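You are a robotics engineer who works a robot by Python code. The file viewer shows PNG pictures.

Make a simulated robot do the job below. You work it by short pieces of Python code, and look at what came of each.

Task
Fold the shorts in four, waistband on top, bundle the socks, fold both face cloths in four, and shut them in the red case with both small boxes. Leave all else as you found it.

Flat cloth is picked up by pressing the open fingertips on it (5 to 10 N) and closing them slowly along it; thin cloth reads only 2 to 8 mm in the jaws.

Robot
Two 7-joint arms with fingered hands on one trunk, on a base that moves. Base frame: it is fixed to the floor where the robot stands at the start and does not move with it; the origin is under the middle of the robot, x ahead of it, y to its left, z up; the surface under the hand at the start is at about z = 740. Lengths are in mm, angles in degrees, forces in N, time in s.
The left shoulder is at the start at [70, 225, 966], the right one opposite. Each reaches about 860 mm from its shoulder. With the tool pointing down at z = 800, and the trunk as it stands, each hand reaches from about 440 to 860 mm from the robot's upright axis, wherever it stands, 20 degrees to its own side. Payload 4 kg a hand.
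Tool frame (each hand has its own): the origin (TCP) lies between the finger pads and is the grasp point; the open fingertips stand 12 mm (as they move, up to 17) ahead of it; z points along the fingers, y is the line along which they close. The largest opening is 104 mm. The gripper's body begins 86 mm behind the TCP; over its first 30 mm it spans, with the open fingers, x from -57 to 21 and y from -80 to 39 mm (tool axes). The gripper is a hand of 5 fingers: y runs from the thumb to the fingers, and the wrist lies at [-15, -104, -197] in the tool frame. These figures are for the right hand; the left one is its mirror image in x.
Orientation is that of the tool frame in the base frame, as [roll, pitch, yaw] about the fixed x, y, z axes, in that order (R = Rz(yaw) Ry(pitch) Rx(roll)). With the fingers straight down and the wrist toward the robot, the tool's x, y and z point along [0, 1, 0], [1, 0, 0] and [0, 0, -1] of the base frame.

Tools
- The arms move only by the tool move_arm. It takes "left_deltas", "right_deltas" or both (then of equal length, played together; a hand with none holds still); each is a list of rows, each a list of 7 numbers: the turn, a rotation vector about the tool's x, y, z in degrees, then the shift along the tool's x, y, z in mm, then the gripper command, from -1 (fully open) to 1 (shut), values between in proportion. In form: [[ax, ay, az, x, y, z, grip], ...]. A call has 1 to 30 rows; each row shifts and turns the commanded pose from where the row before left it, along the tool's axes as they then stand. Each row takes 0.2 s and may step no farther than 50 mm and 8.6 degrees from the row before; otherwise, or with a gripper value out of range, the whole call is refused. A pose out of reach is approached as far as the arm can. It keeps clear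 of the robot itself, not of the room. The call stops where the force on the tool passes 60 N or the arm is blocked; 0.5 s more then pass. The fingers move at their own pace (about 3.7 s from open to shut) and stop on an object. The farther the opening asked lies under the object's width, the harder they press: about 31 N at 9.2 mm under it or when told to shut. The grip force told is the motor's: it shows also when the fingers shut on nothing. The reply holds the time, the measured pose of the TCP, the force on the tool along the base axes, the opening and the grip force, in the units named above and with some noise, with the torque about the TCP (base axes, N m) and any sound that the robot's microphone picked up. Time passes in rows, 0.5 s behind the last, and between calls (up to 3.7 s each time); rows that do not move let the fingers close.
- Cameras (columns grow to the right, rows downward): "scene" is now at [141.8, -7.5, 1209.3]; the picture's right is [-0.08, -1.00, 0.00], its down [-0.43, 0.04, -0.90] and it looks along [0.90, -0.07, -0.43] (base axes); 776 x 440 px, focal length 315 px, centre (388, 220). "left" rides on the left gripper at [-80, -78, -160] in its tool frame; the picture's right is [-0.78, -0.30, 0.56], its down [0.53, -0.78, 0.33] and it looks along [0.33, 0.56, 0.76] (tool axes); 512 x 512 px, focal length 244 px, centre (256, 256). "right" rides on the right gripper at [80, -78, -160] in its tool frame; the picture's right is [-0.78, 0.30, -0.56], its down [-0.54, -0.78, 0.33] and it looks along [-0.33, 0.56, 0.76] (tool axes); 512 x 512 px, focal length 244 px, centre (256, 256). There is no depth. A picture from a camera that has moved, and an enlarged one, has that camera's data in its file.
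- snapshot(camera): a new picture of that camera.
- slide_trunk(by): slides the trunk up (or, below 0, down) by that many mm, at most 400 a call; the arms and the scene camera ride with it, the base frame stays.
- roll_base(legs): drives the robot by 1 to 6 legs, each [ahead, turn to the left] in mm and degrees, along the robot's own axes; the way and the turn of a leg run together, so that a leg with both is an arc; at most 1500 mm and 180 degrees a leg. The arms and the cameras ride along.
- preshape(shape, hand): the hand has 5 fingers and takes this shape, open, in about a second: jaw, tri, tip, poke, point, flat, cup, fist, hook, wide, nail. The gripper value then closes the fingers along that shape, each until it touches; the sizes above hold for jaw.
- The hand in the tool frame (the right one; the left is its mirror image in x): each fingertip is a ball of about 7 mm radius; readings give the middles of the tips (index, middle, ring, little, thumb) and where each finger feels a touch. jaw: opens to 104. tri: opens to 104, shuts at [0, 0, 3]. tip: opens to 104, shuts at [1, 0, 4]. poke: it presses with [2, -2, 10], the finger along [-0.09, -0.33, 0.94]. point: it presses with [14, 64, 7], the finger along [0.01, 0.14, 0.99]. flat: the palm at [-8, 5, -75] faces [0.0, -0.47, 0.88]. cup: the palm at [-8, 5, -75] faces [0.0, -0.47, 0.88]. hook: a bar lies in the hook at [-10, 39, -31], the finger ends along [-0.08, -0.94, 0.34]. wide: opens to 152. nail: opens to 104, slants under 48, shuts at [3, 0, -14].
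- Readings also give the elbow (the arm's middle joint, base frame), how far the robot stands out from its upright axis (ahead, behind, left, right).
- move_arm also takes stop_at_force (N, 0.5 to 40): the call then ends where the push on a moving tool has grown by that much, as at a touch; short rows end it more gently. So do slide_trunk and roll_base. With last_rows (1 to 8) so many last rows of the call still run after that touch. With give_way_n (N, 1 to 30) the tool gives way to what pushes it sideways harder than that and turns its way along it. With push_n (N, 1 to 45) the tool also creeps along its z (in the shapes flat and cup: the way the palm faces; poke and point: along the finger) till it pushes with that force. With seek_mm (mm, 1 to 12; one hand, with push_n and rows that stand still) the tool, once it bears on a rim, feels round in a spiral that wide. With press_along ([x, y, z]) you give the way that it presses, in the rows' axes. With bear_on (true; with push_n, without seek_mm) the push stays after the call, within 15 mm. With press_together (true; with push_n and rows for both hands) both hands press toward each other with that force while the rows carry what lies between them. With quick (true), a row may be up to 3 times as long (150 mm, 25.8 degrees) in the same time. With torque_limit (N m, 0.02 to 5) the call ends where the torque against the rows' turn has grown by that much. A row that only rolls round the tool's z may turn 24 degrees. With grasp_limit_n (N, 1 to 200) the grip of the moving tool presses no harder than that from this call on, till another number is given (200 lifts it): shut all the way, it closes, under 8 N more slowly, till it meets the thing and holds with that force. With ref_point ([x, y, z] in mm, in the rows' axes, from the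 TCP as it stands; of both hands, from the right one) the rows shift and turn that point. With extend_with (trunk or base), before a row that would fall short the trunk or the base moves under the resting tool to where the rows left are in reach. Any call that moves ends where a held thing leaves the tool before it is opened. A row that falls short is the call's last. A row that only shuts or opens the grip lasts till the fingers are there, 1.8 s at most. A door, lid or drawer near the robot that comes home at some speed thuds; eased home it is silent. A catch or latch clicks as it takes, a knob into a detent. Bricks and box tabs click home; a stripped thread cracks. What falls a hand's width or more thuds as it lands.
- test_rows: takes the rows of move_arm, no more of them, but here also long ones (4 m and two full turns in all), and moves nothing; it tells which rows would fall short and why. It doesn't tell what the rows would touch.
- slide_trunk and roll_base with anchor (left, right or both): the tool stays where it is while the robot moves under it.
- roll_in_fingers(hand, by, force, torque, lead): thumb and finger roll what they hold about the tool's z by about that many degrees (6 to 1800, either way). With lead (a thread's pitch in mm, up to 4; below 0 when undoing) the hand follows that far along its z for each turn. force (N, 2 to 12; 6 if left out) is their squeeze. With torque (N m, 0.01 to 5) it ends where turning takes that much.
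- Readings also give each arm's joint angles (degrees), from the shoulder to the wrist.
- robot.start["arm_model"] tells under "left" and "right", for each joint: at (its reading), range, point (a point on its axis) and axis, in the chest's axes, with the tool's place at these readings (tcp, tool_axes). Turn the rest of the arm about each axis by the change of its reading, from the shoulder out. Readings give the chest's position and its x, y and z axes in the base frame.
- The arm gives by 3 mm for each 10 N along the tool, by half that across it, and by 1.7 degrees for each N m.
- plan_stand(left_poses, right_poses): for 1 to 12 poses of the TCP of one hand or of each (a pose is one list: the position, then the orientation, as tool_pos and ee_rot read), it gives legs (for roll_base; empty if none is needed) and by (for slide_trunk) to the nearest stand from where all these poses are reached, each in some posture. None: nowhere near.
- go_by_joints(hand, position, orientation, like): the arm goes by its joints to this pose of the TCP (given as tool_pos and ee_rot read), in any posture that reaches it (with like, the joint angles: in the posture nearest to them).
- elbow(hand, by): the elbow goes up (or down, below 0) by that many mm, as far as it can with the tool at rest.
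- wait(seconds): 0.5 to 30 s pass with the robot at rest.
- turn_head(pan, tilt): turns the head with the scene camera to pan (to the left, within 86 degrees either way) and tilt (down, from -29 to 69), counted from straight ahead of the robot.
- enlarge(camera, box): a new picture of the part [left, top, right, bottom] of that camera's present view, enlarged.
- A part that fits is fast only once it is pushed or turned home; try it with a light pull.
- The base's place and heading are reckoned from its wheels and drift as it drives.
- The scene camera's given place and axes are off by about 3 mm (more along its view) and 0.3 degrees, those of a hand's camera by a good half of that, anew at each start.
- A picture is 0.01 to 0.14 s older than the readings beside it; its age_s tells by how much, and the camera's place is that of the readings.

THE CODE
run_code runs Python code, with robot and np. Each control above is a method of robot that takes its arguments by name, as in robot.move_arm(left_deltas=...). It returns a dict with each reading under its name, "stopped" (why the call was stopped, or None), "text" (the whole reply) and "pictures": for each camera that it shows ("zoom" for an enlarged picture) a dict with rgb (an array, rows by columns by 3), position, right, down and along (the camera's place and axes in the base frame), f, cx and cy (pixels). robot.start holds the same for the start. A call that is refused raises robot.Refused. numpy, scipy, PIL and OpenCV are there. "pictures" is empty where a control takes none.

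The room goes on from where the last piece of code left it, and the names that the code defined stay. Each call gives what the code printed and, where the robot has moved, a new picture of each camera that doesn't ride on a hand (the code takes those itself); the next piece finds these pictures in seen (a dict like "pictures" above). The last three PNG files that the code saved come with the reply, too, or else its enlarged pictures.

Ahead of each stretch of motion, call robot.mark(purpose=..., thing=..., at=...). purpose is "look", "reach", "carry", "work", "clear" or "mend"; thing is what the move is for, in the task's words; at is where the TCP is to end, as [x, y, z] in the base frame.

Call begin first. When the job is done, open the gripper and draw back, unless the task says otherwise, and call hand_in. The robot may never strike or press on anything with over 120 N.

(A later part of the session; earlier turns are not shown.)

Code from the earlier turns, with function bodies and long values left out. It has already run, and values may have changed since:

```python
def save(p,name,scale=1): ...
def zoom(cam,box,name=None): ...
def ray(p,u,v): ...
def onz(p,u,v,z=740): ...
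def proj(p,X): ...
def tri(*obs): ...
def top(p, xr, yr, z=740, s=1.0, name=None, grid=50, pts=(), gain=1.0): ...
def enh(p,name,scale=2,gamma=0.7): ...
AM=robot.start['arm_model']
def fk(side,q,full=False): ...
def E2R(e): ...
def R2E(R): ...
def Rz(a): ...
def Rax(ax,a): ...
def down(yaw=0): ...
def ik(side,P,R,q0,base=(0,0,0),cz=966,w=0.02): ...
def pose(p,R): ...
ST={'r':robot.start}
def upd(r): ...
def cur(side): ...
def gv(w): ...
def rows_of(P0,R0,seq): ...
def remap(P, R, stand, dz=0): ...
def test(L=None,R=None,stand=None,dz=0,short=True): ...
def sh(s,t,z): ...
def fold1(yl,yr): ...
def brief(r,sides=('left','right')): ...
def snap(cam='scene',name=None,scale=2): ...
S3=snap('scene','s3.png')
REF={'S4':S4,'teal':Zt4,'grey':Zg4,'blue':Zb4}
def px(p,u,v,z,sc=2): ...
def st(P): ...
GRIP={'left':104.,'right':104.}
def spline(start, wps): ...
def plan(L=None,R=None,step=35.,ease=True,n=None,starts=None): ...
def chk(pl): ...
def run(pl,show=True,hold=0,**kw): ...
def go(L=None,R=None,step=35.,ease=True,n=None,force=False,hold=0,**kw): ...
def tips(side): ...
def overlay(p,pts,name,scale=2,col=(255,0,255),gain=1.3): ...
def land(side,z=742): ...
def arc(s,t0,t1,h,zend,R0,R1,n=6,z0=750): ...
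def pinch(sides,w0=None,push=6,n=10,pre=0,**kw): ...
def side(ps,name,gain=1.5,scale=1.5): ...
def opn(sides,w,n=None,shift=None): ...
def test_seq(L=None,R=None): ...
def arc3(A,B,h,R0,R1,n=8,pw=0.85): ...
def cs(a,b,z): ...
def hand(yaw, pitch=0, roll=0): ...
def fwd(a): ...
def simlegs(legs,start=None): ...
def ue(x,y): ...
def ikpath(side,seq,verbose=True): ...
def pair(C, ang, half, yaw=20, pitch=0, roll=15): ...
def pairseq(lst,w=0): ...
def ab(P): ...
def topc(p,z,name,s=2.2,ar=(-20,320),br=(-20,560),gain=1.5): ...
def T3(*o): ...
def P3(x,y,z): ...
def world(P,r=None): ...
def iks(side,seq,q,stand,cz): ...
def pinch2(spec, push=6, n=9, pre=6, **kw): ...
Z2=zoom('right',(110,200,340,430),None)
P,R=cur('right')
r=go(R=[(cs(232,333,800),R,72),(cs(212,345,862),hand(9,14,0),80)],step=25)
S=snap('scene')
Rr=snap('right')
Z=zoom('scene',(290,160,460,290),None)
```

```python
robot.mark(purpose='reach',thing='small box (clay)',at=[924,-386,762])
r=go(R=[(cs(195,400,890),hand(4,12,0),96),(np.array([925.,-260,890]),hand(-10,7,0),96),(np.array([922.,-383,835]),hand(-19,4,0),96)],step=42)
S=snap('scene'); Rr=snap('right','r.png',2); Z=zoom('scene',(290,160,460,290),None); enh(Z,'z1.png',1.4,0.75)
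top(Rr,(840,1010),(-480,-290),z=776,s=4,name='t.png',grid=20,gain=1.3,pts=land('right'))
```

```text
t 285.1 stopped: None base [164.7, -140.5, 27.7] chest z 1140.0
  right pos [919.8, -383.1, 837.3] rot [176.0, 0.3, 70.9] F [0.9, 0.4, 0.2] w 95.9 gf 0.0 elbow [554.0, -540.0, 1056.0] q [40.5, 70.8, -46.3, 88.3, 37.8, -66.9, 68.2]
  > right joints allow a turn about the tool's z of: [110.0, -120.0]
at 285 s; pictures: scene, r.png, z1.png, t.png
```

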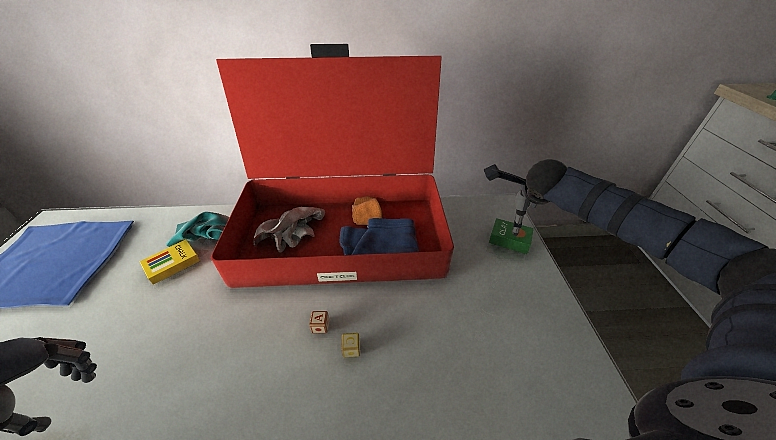

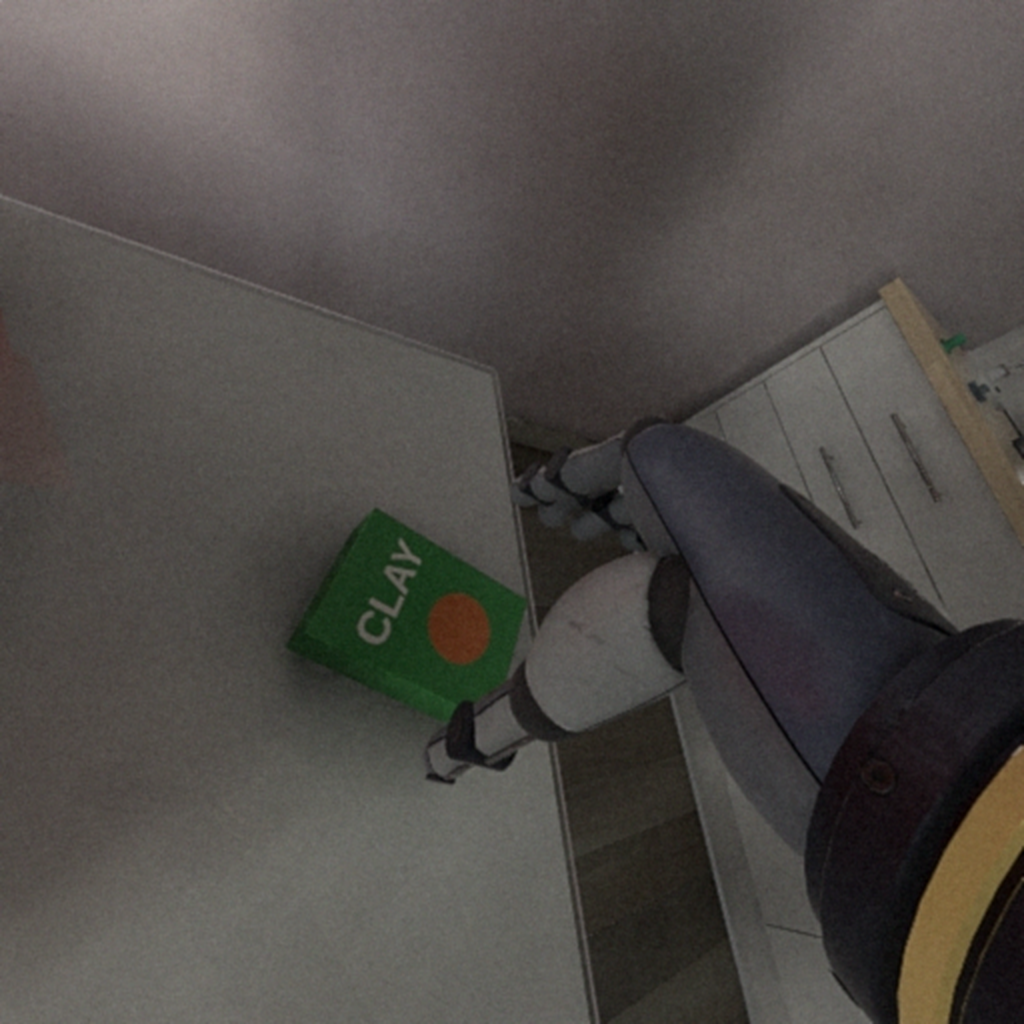

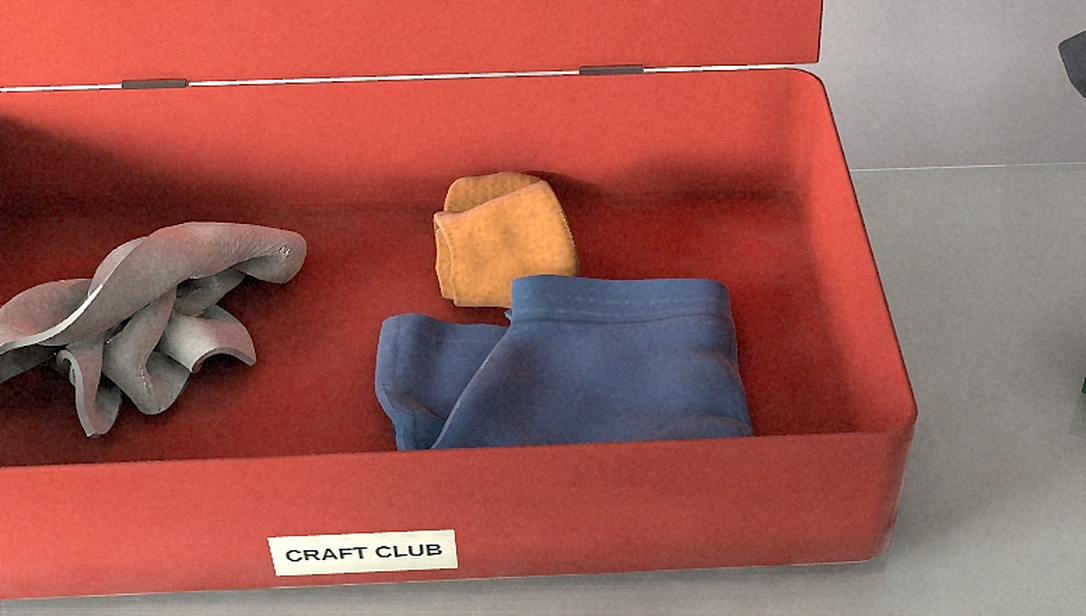

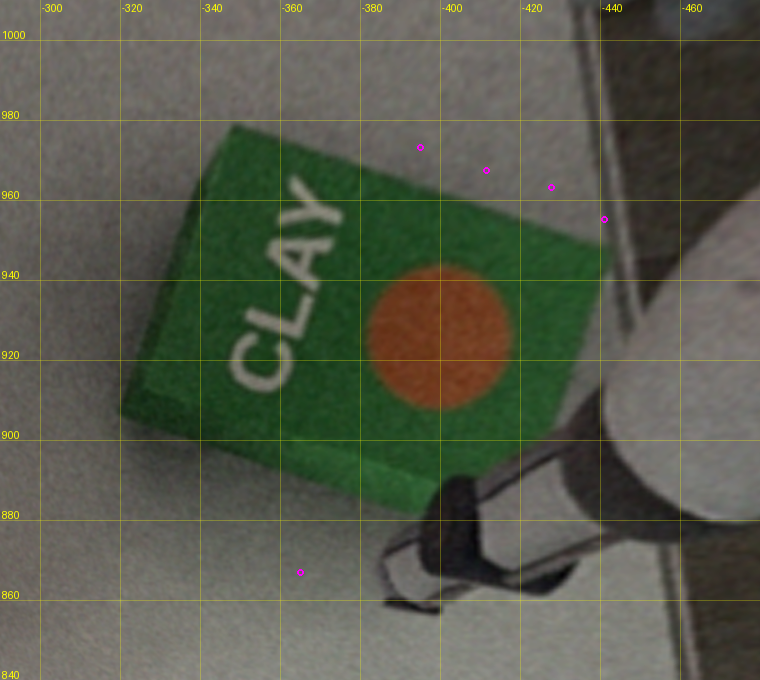

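```python
Rg=hand(-18.5,3,0); G=np.array([931.,-380.5,763])
r=go(R=[(G+[-1,0,35],Rg,96),(G,Rg,96)],step=22)
r=robot.move_arm(right_deltas=[[0,0,0,0,0,0,gv(50)]]*3,grasp_limit_n=10); GRIP['right']=50; brief(r,('right',)); print(r['right_fingertips'])
Rr=snap('right','r.png',1.5)
topc(Z,770,'t.png',2,(0,310),(200,545))
```

```text
t 286.8 stopped: None base [164.7, -140.5, 27.7] chest z 1139.3
  right pos [931.6, -380.2, 762.7] rot [176.8, 0.1, 71.5] F [0.2, 0.4, 1.0] w 95.9 gf 0.1 elbow [562.0, -519.0, 1026.0] q [38.4, 64.6, -50.3, 78.4, 33.9, -58.1, 69.4]
  > right joints allow a turn about the tool's z of: [90.0, -40.0]
t 288.1 stopped: None base [164.7, -140.5, 27.7] chest z 1139.3
  right pos [931.8, -380.5, 762.3] rot [176.8, 0.1, 71.5] F [0.9, 0.2, 0.7] w 65.5 gf 9.8 elbow [562.0, -519.0, 1025.0] q [38.4, 64.6, -50.3, 78.3, 33.9, -58.1, 69.4]
  > left_mean force: [1.2, -0.6, -0.83]
  > right_mean force: [0.24, 0.34, 1.01]
  > right_touch: [[6.4, 34.4, 4.0], [-11.0, 35.3, 2.8], [-26.9, 34.0, 0.7], [-42.1, 35.2, -12.1], [0.7, -34.0, 3.5]]
  > right joints allow a turn about the tool's z of: [90.0, -40.0]
[[6.7, 40.6, 5.0], [-11.0, 41.0, 4.7], [-27.3, 39.9, -0.4], [-42.9, 39.0, -12.0], [0.4, -40.8, 2.7]]
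at 288 s; pictures: scene, r.png, t.png
```

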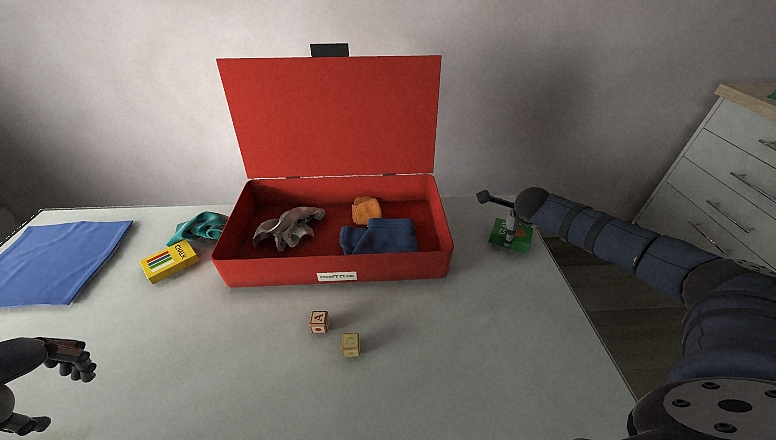

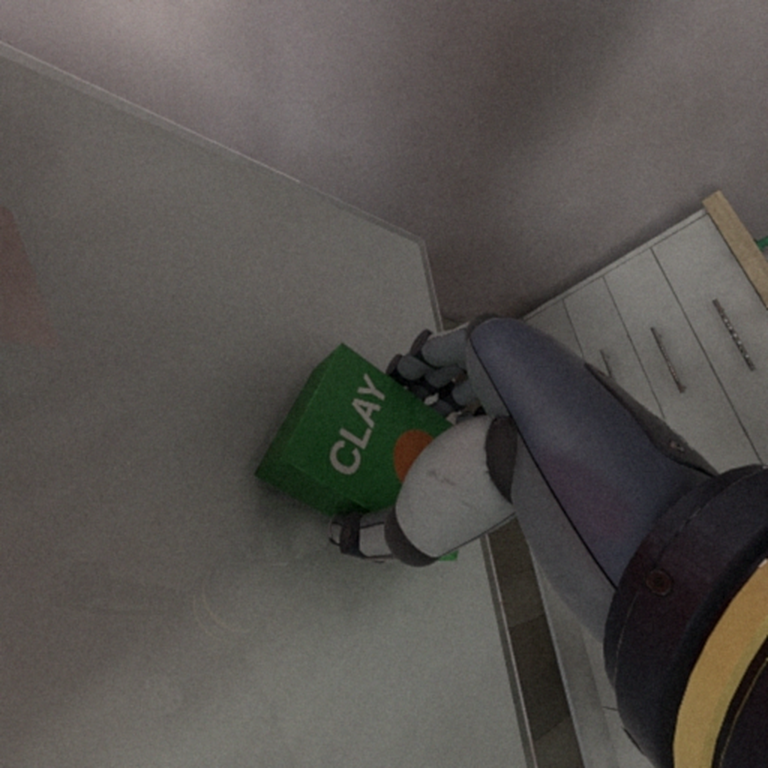

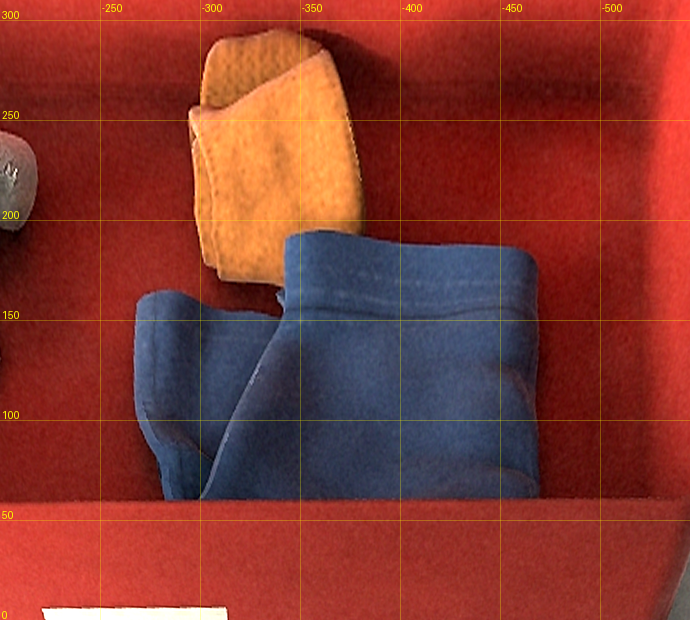

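```python
P,R=cur('right')
robot.mark(purpose='carry',thing='small box (clay)',at=cs(235,448,765).round().tolist())
Rp=hand(8.3,4,0)
r=go(R=[(P+[0,3,50],R,50),(np.array([935.,-320,885]),hand(-12,4,0),50),(cs(215,500,895),hand(4,4,0),50),(cs(230,450,865),Rp,50),(cs(234,448,822),Rp,50)],step=36)
Rr=snap('right','r.png',2); Z=zoom('scene',(320,150,490,280),None); enh(Z,'z1.png',1.4,0.75)
print([ab(t).round() for t in tips('right')])
```

```text
t 291.4 stopped: None base [164.7, -140.5, 27.7] chest z 1138.5
  right pos [999.7, -92.3, 822.6] rot [175.9, -0.3, 98.4] F [1.2, -1.3, -2.2] w 65.3 gf 10.4 elbow [640.0, -317.0, 1018.0] q [63.7, 29.6, -54.9, 50.5, 34.4, -57.1, 40.1]
  > right_touch: [[5.7, 34.8, 4.2], [-11.3, 35.2, 4.1], [-28.1, 33.9, 0.3], [-42.1, 35.5, -11.2], [0.3, -34.9, 2.9]]
  > right joints allow a turn about the tool's z of: [50.0, -50.0]
[array([275., 441., 821.]), array([276., 459., 821.]), array([275., 477., 825.]), array([274., 490., 837.]), array([195., 448., 817.])]
at 291 s; pictures: scene, r.png, z1.png
```

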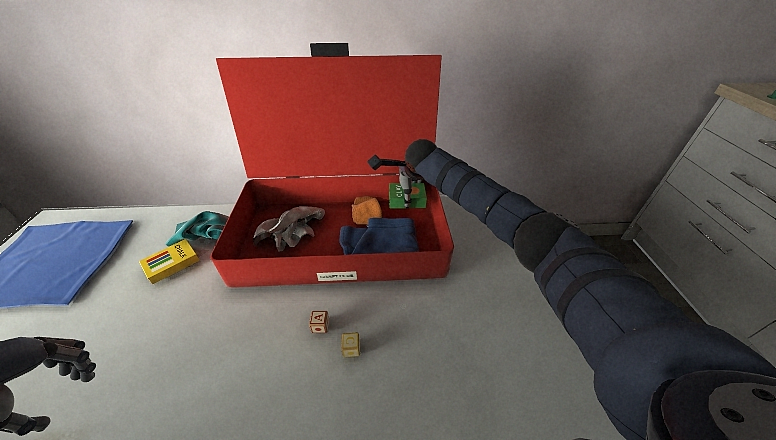

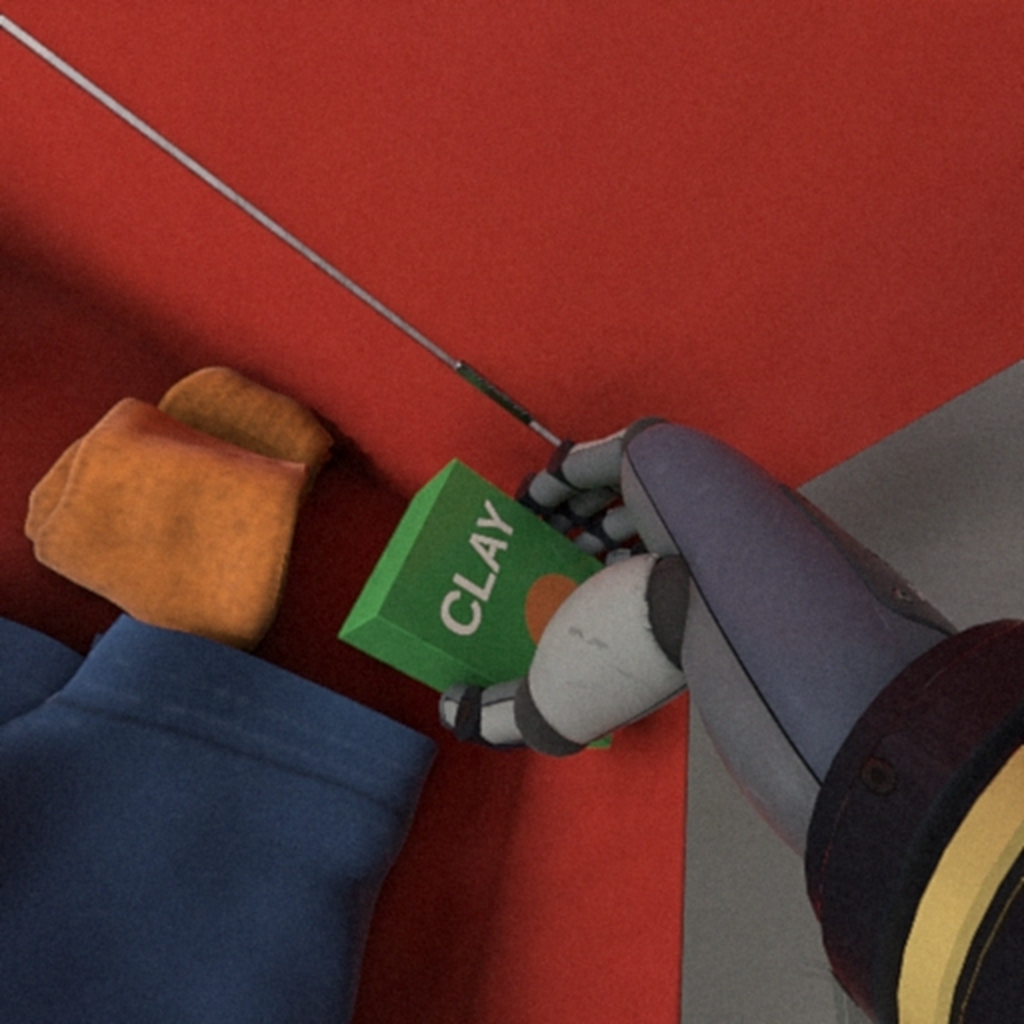

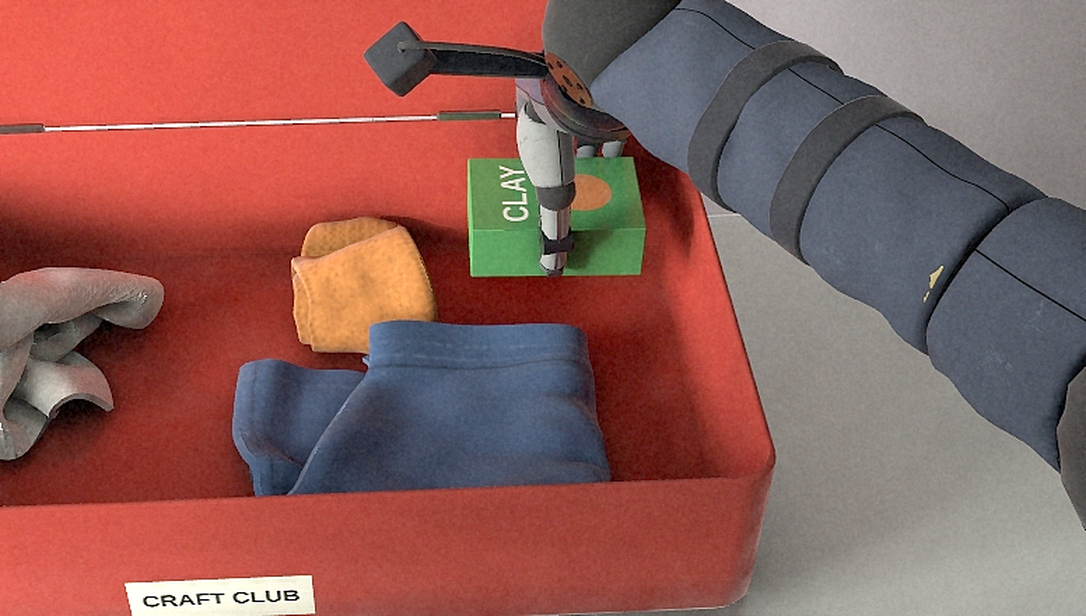

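```python
r=go(R=[(cs(236,450,782),Rp,50)],step=16)
r=go(R=[(cs(236,450,761),Rp,50)],n=5,ease=False,stop_at_force=5)
Rr=snap('right','r.png',1.5)
```

```text
t 292.9 stopped: None base [164.7, -140.5, 27.7] chest z 1138.5
  right pos [1001.7, -93.9, 782.0] rot [176.0, 0.2, 97.9] F [1.2, -0.3, -3.0] w 65.3 gf 10.3 elbow [635.0, -304.0, 1005.0] q [61.6, 26.8, -55.1, 44.5, 32.5, -51.9, 40.2]
  > right_touch: [[6.5, 35.3, 4.2], [-11.6, 35.4, 4.2], [-28.3, 34.3, -0.1], [-43.1, 34.1, -10.8], [0.5, -34.9, 2.9]]
  > right joints allow a turn about the tool's z of: [40.0, -40.0]
t 294.6 stopped: stopped in row 5 (right hand): the force on the tool changed by as much as was asked; the commanded pose now lies on the row's line, as far along as the tool got base [164.7, -140.5, 27.7] chest z 1138.4
  right pos [1001.6, -94.6, 767.0] rot [176.2, 0.2, 98.4] F [1.4, 0.3, -1.7] w 65.0 gf 9.8 elbow [633.0, -298.0, 1001.0] q [61.0, 25.7, -54.8, 41.8, 32.6, -49.6, 39.0]
  > right_touch: [[6.4, 35.9, 3.5], [-11.0, 34.7, 4.1], [-27.4, 35.8, 0.3], [-41.1, 34.7, -10.9], [1.0, -33.6, 3.4]]
  > right joints allow a turn about the tool's z of: [40.0, -30.0]
  > stopped in row 5 (right hand): the force on the tool changed by as much as was asked; the commanded pose now lies on the row's line, as far along as the tool got
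at 295 s; pictures: scene, r.png
```

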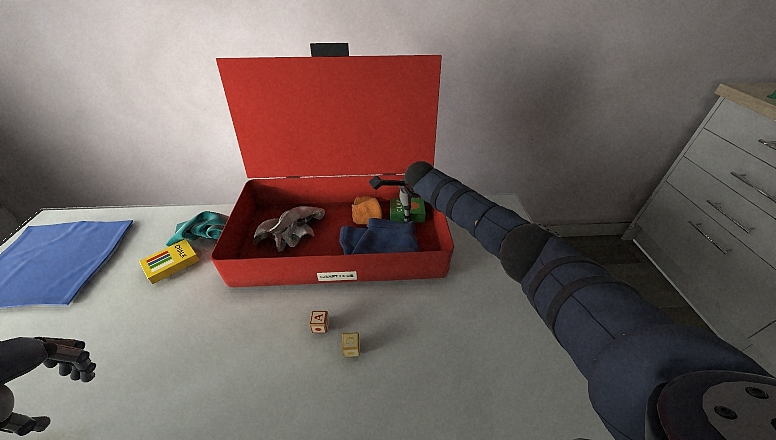

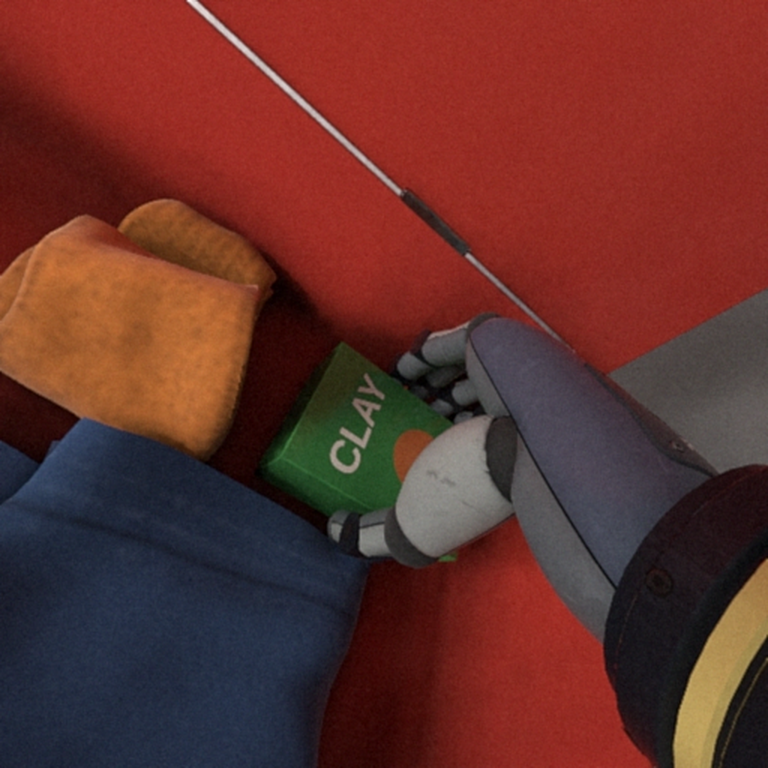

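```python
robot.mark(purpose='clear',thing='small box (clay)',at=[640,-170,905])
r=opn(['right'],76); print(r['right_ft_force'],r['right_width'],r['right_touch'] if 'right_touch' in r else '')
P,R=cur('right')
r=go(R=[(P+[0,0,45],R,76),(cs(205,450,875),hand(10,6,0),60),(np.array([800.,-130,905]),hand(25,8,0),45),(np.array([690.,-130,905]),hand(45,6,0),45)],step=42)
Z=zoom('scene',(200,150,480,300),None); enh(Z,'z1.png',1.6,0.75)
pics={k:v for k,v in globals().items() if isinstance(v,dict) and 'rgb' in v and 'along' in v}
for k,v in pics.items(): print(k,np.round(v['position']),np.round(v['along'],2),round(v['f']))
print(REF.keys())
```

```text
[1.3, -0.3, -0.5] 77.7 
t 298.7 stopped: None base [164.7, -140.5, 27.7] chest z 1139.0
  right pos [689.7, -130.1, 905.3] rot [173.7, -0.2, 134.7] F [1.8, -1.0, -0.9] w 45.8 gf 0.0 elbow [561.0, -534.0, 1056.0] q [44.0, 69.8, -49.4, 132.6, 48.3, -64.1, 44.4]
  > right joints allow a turn about the tool's z of: [110.0, -220.0]
S0 [ 142.   -8. 1209.] [ 0.9  -0.07 -0.43] 315
L0 [ 464.  199. 1369.] [ 0.56  0.33 -0.76] 244
R0 [ 397. -102. 1373.] [ 0.56 -0.33 -0.76] 244
S1 [ 117.   47. 1180.] [ 0.58  0.41 -0.71] 315
Z1 [ 117.   47. 1180.] [ 0.58  0.41 -0.71] 1733
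Z2 [861.  81. 906.] [ 0.77 -0.2  -0.61] 544
Z3 [ 318.  260. 1066.] [ 0.58  0.28 -0.76] 244
ZL1 [ 464.  199. 1369.] [ 0.56  0.33 -0.76] 1472
ZL2 [ 464.  199. 1369.] [ 0.56  0.33 -0.76] 1472
ZR1 [ 397. -102. 1373.] [ 0.56 -0.33 -0.76] 1137
Z [ 294. -112. 1357.] [ 0.74  0.07 -0.67] 873
S2 [ 122.  -50. 1195.] [ 0.67 -0.47 -0.57] 315
Zs [ 192. -133. 1340.] [ 0.51  0.25 -0.82] 815
Zg [ 122.  -50. 1195.] [ 0.67 -0.47 -0.57] 2222
S3 [   7.  365. 1288.] [ 0.02  0.77 -0.64] 315
R3 [ 115.  624. 1474.] [ 0.34  0.55 -0.76] 244
S4 [ 152.  251. 1271.] [ 0.6   0.11 -0.79] 315
Zsh [ 150.  251. 1270.] [ 0.61  0.11 -0.79] 815
Zt4 [ 152.  251. 1271.] [ 0.6   0.11 -0.79] 1777
Zg4 [ 152.  251. 1271.] [ 0.6   0.11 -0.79] 2310
Zb4 [ 152.  251. 1271.] [ 0.6   0.11 -0.79] 1528
S [ 294. -112. 1358.] [ 0.74  0.07 -0.67] 315
Lp [ 795.  -24. 1111.] [ 0.88  0.11 -0.45] 244
a [ 566.   24. 1134.] [ 0.64  0.12 -0.76] 834
b [ 623. -238. 1150.] [ 0.65 -0.05 -0.76] 782
c [719. -68. 932.] [ 0.65 -0.01 -0.76] 244
Lz [ 425.  635. 1090.] [ 0.64 -0.1  -0.76] 625
Zl [768.  63. 909.] [ 0.58 -0.74 -0.34] 596
Zc [ 291. -112. 1270.] [ 0.52  0.25 -0.82] 1066
Zc2 [ 291. -112. 1270.] [ 0.52  0.25 -0.82] 2132
Rr [903. -27. 922.] [ 0.65 -0.25 -0.72] 244
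Ll [ 359.   48. 1059.] [ 0.61 -0.21 -0.76] 244
ZG [ 192. -133. 1340.] [ 0.51  0.25 -0.82] 1540
dict_keys(['S4', 'teal', 'grey', 'blue'])
at 299 s; pictures: scene, z1.png
```

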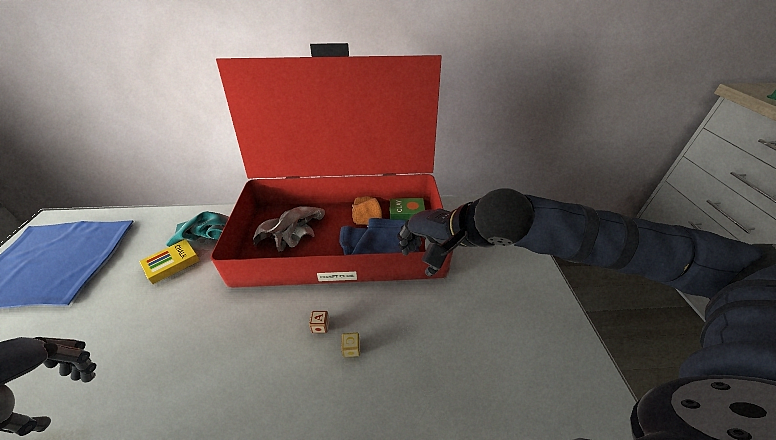

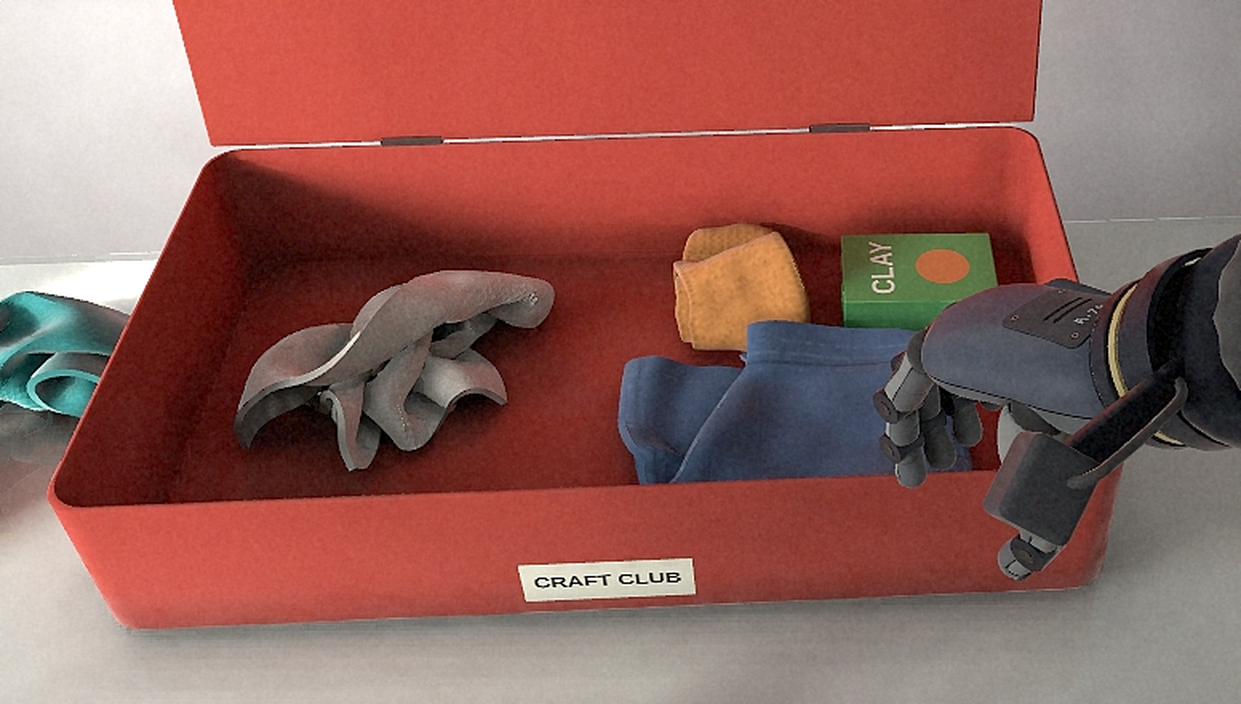

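```python
save(S3,'a.png',1.6)
ZtA=zoom('scene',(130,195,240,290),None); enh(ZtA,'z1.png',1.5,0.8)
ZgA=zoom('scene',(240,190,340,260),None); enh(ZgA,'z2.png',1.5,0.8)
```

```text
at 299 s; pictures: a.png, z1.png, z2.png
```

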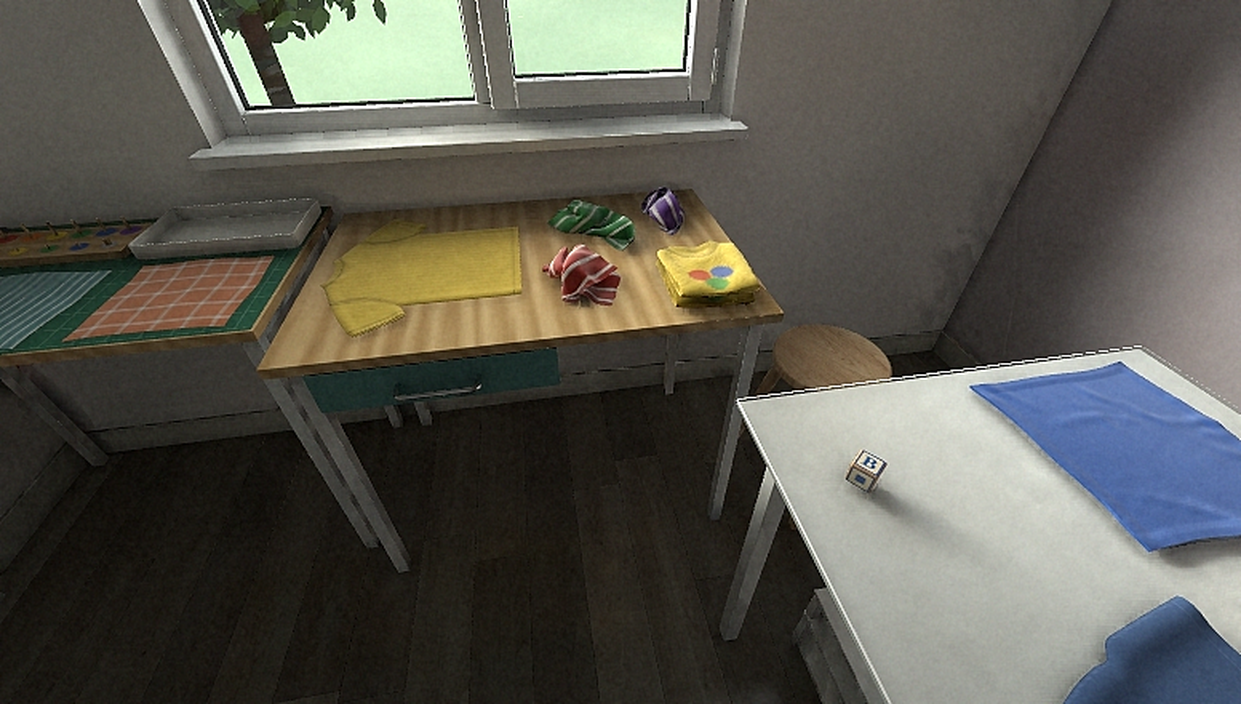

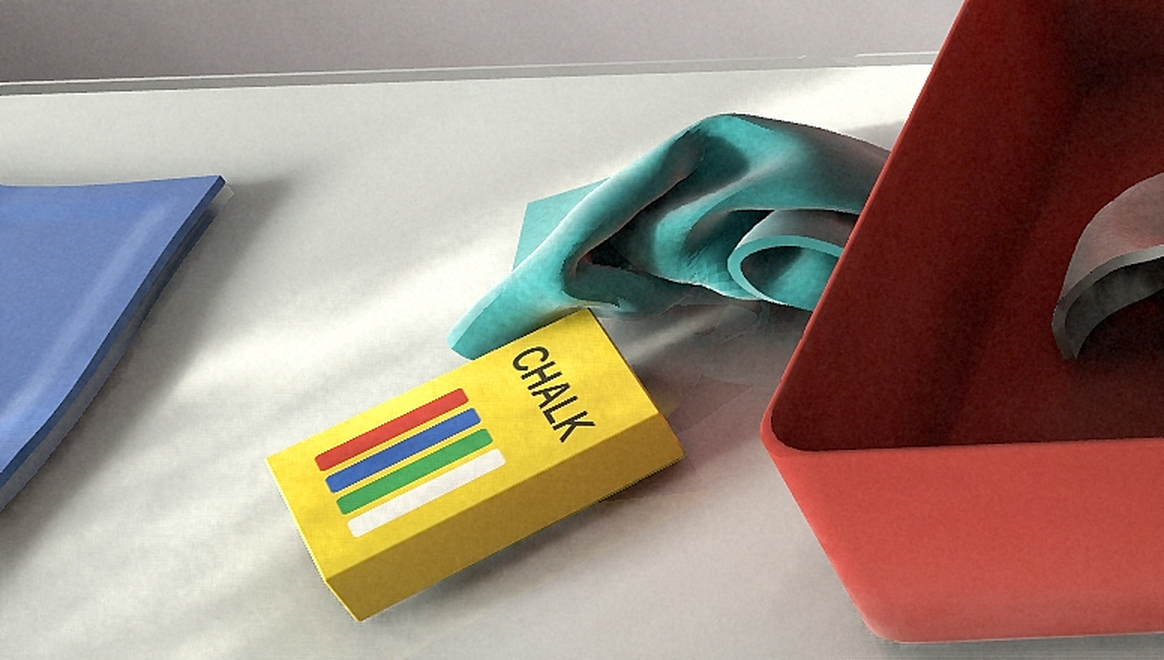

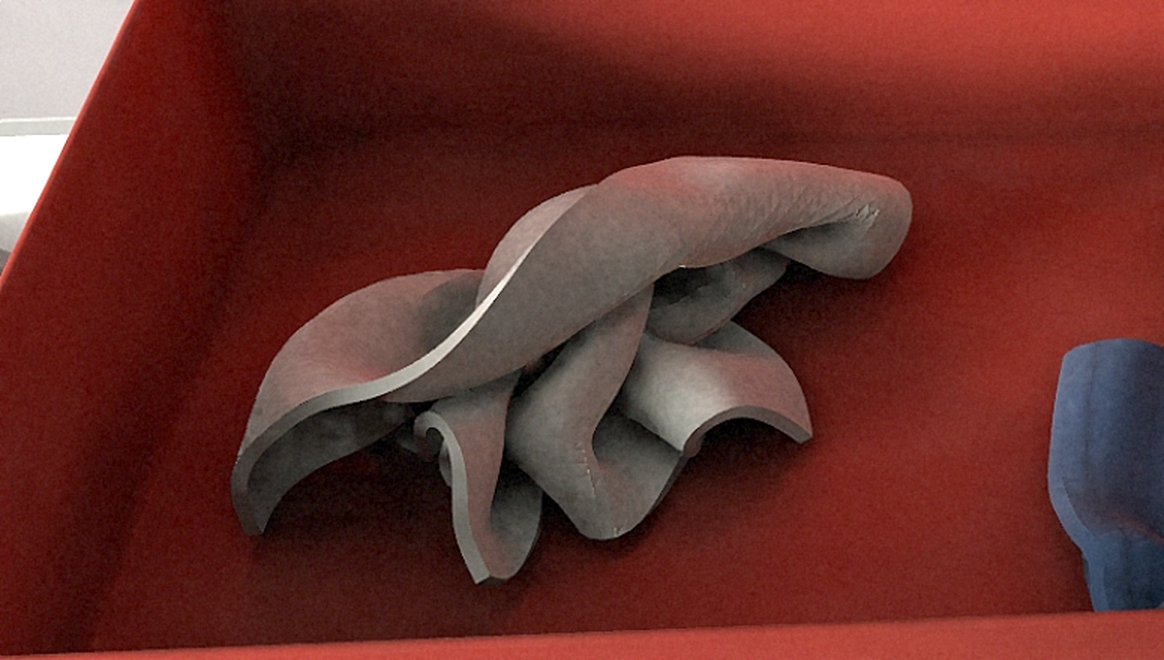

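```python
print(np.array(AM['left']['range']).round()); print(np.array(AM['right']['range']).round())
ql=np.array(ST['r']['left_joint angles']); qr=np.array(ST['r']['right_joint angles'])
def fold2(C0,ang,half=120,Lf=270,yaw=20):
    C0=np.array(C0,float); f=fwd(ang)
    return pairseq([(C0,ang,half,yaw,4,0),(C0+f*Lf*.45+[0,0,110],ang,half,yaw,-10,0),(C0+f*Lf+[0,0,15],ang,half,yaw,-32,0)])
for stand,cz in(((95,400,0),1200),((95,400,0),1139),((40,400,0),1139)):
    print('STAND',stand,cz,round(ue(*stand[:2])))
    L,R=fold2((370,410,755),0)
    iks('left',L,ql,stand,cz); iks('right',R,qr,stand,cz)
    print(' pick'); iks('left',[(np.array([890,540,755.]),hand(-20,5,0))],ql,stand,cz)
    print(' case'); iks('right',[(cs(130,100,765),hand(8,10,0))],qr,stand,cz); iks('left',[(cs(130,100,765),hand(-20,10,0))],ql,stand,cz)
```

```text
[[ -66.  170.]
 [ -23.  147.]
 [-147.  147.]
 [   2.  144.]
 [-164.  164.]
 [-115.  115.]
 [-172.  172.]]
[[ -66.  170.]
 [ -23.  147.]
 [-147.  147.]
 [   2.  144.]
 [-164.  164.]
 [-115.  115.]
 [-172.  172.]]
STAND (95, 400, 0) 1200 -180
  q [  9.  54. -77. 136. -19. -67.  69.] err 0.0 0.0 elbow [202. 880. 994.] wrist [263. 580. 945.]
  q [ 38.  49. -59. 131.  39. -81.  51.] err 0.0 0.0 elbow [ 314.  862. 1024.] wrist [ 434.  580. 1075.]
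  q [ 49.  24. -56.  70.  59. -79.  18.] err 0.0 0.0 elbow [ 403.  745. 1005.] wrist [666. 580. 987.]
  q [  6.  49. -73. 135. -19. -70.  65.] err 0.0 0.0 elbow [193. -61. 971.] wrist [264. 240. 945.]
  q [ 34.  42. -55. 131.  36. -86.  49.] err 0.0 0.0 elbow [316. -36. 995.] wrist [ 434.  240. 1075.]
  q [ 47.  20. -52.  70.  54. -82.  18.] err 0.0 0.0 elbow [402.  75. 993.] wrist [666. 240. 987.]
 pick
  q [ 66.   1. -73.   7.  89. -26. -26.] err 22.9 1.9 elbow [ 468.  610. 1070.] wrist [754. 595. 948.]
 case
  q [ 55.  17. -62.  45.  34. -33.  30.] err 0.0 0.0 elbow [ 432.   96. 1023.] wrist [712. 203. 941.]
  q [ 64. -20. -90.  15.  41. -24.  43.] err 50.8 3.3 elbow [ 438.  493. 1068.] wrist [676. 331. 952.]
STAND (95, 400, 0) 1139 -180
  q [ 14.  54. -77. 141. -13. -73.  67.] err 30.0 0.2 elbow [222. 880. 936.] wrist [276. 574. 919.]
  q [ 45.  48. -54. 135.  48. -90.  52.] err 0.0 0.0 elbow [337. 860. 982.] wrist [ 434.  580. 1075.]
  q [ 53.  27. -55.  77.  61. -86.  22.] err 0.0 0.0 elbow [412. 758. 965.] wrist [666. 580. 987.]
  q [ 25.  49. -88. 141. -13. -80.  72.] err 24.8 0.3 elbow [262. -62. 930.] wrist [274. 249. 924.]
  q [ 51.  46. -62. 135.  48. -89.  57.] err 0.0 0.0 elbow [359. -50. 995.] wrist [ 434.  240. 1075.]
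  q [ 56.  26. -60.  76.  64. -84.  25.] err 0.0 0.0 elbow [422.  48. 975.] wrist [666. 240. 987.]
 pick
  q [ 71.   1. -70.   7.  84. -33. -24.] err 5.1 0.5 elbow [ 479.  611. 1038.] wrist [775. 595. 943.]
 case
  q [ 57.  22. -61.  56.  34. -42.  31.] err 0.0 0.0 elbow [434.  70. 978.] wrist [712. 203. 941.]
  q [ 70. -20. -90.  17.  48. -29.  39.] err 32.1 2.5 elbow [ 449.  493. 1034.] wrist [692. 321. 944.]
STAND (40, 400, 0) 1139 -235
  q [ 23.  55. -73. 141.  -1. -73.  64.] err 0.7 0.0 elbow [195. 883. 951.] wrist [264. 580. 945.]
  q [ 49.  45. -55. 125.  51. -86.  46.] err 0.0 0.0 elbow [302. 847. 988.] wrist [ 434.  580. 1075.]
  q [ 59.  19. -55.  58.  62. -84.  13.] err 0.0 0.0 elbow [387. 718. 986.] wrist [666. 580. 987.]
  q [ 18.  49. -69. 140.  -2. -77.  60.] err 0.0 0.0 elbow [190. -61. 922.] wrist [264. 240. 945.]
  q [ 45.  39. -50. 124.  46. -92.  45.] err 0.0 0.0 elbow [308. -19. 959.] wrist [ 434.  240. 1075.]
  q [ 57.  15. -50.  58.  57. -86.  13.] err 0.0 0.0 elbow [388. 102. 975.] wrist [666. 240. 987.]
 pick
  q [ 72.   1. -74.   7.  88. -29. -23.] err 47.7 4.3 elbow [ 425.  609. 1041.] wrist [721. 594. 949.]
 case
  q [ 66.   7. -57.  23.  47. -32.   9.] err 0.1 0.0 elbow [ 415.  151. 1013.] wrist [712. 203. 941.]
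  q [ 71. -20. -90.  13.  54. -25.  33.] err 71.0 5.1 elbow [ 396.  493. 1039.] wrist [652. 341. 949.]
at 299 s; pictures: none, as the robot has not moved
```

```python
legs=[[-45,72],[527,0],[68,-99.7]]
print(simlegs(legs),ue(*simlegs(legs)[:2]))
robot.mark(purpose='reach',thing='face cloth (teal)',at=[890,540,760])
r=robot.roll_base(legs=legs); brief(r)
r=robot.turn_head(pan=0,tilt=54); upd(r)
S=snap('scene','s.png',2)
```

```text
[ 95.8 386.9   0. ] -181.363165076848
t 309.6 stopped: None base [97.4, 385.4, -1.1] chest z 1139.0
  left pos [530.5, 692.0, 905.2] rot [-179.9, 0.0, 56.2] F [1.2, -0.6, -1.0] w 42.9 gf 0.0 elbow [200.0, 940.0, 1134.0] q [61.4, 89.1, -68.6, 126.8, 81.3, -47.8, 6.8]
  right pos [562.2, 147.6, 905.0] rot [173.8, -0.2, 106.6] F [0.5, 0.3, -0.4] w 45.8 gf 0.1 elbow [255.0, -145.0, 1056.0] q [44.0, 69.8, -49.3, 132.3, 48.7, -63.7, 43.7]
at 311 s; pictures: scene, s.png
```

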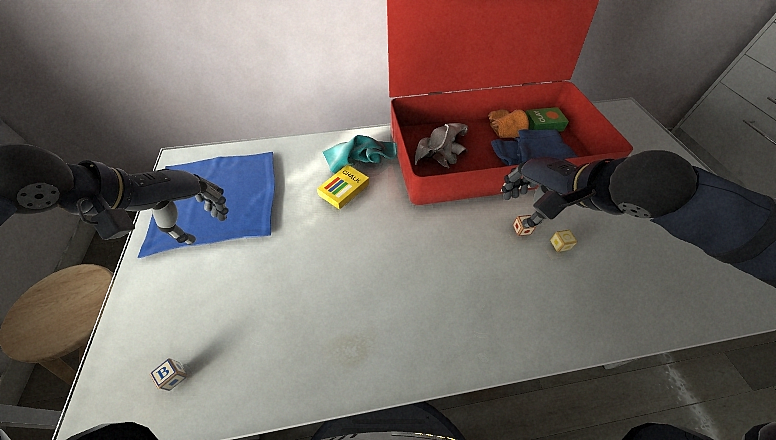

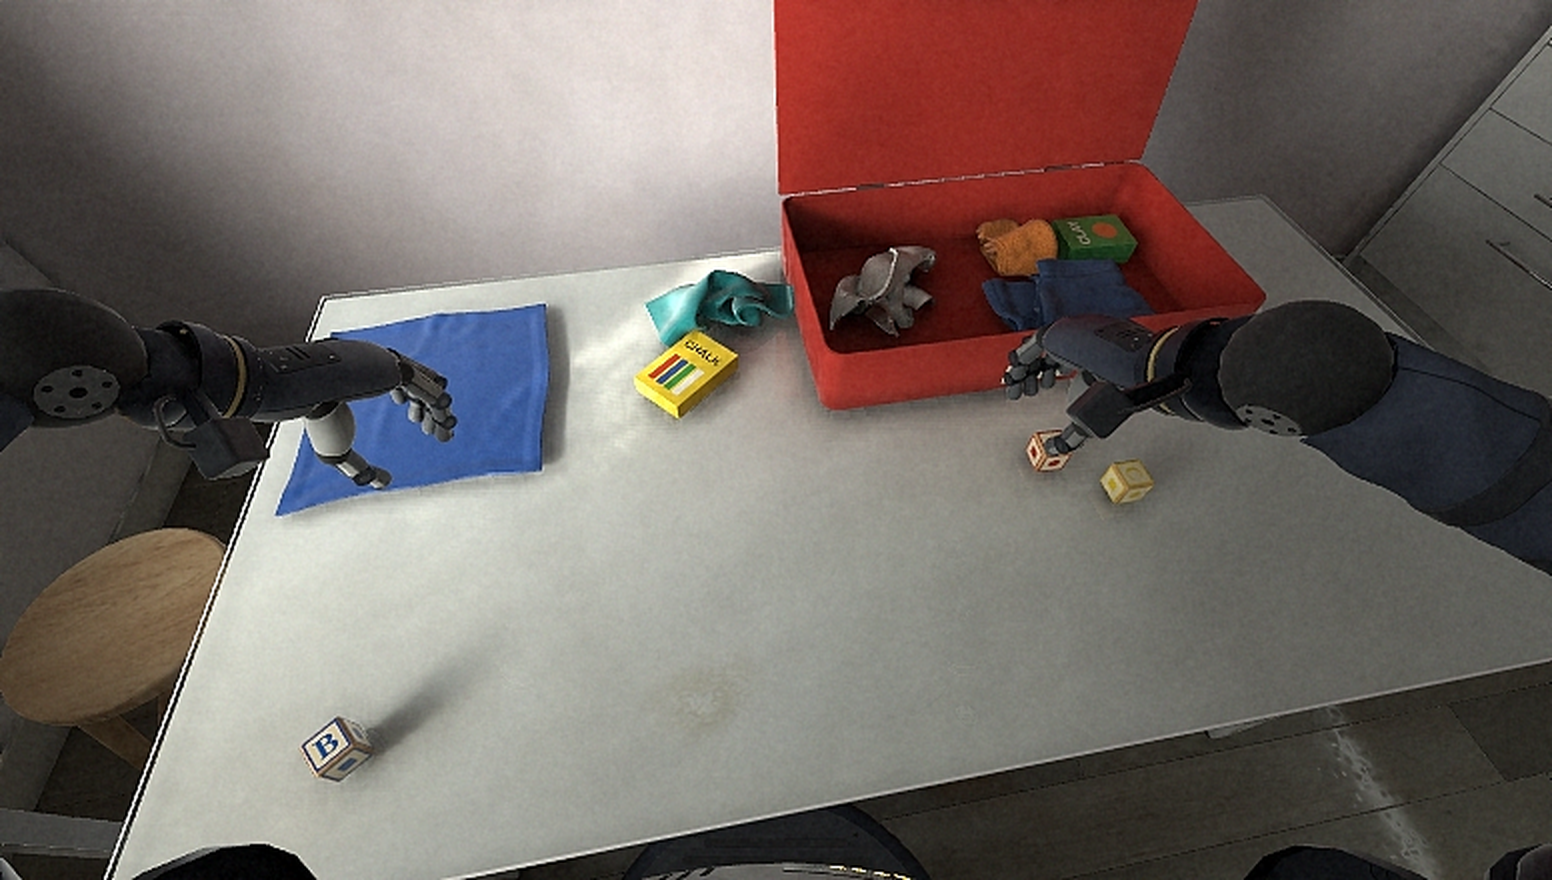

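```python
for nm,(u,v) in dict(FL=(826,351),BL=(783,199),BR=(1143,163),FR=(1264,298)).items(): print(nm,ab(px(S,u,v,838)).round())
Ll=snap('left')
def box_of(p,P,half):
    u,v=proj(p,np.array(P,float)); return (max(0,int(u-half)),max(0,int(v-half)),min(p['rgb'].shape[1],int(u+half)),min(p['rgb'].shape[0],int(v+half)))
Zb=zoom('left',box_of(Ll,(620,680,745),45)); Zt=zoom('left',box_of(Ll,(870,460,770),50))
side([Ll,Zb,Zt],'z2.png',1.0,1.1)
ZtB=zoom('scene',(305,120,410,215),None); enh(ZtB,'z1.png',1.8,0.9)
ZbB=zoom('scene',(200,145,300,245),None); enh(ZbB,'z3.png',1.8,0.9)
```

```text
FL [  4.  -3. 838.]
BL [294.  -1. 838.]
BR [298. 530. 838.]
FR [  4. 526. 838.]
at 311 s; pictures: z2.png, z1.png, z3.png
```

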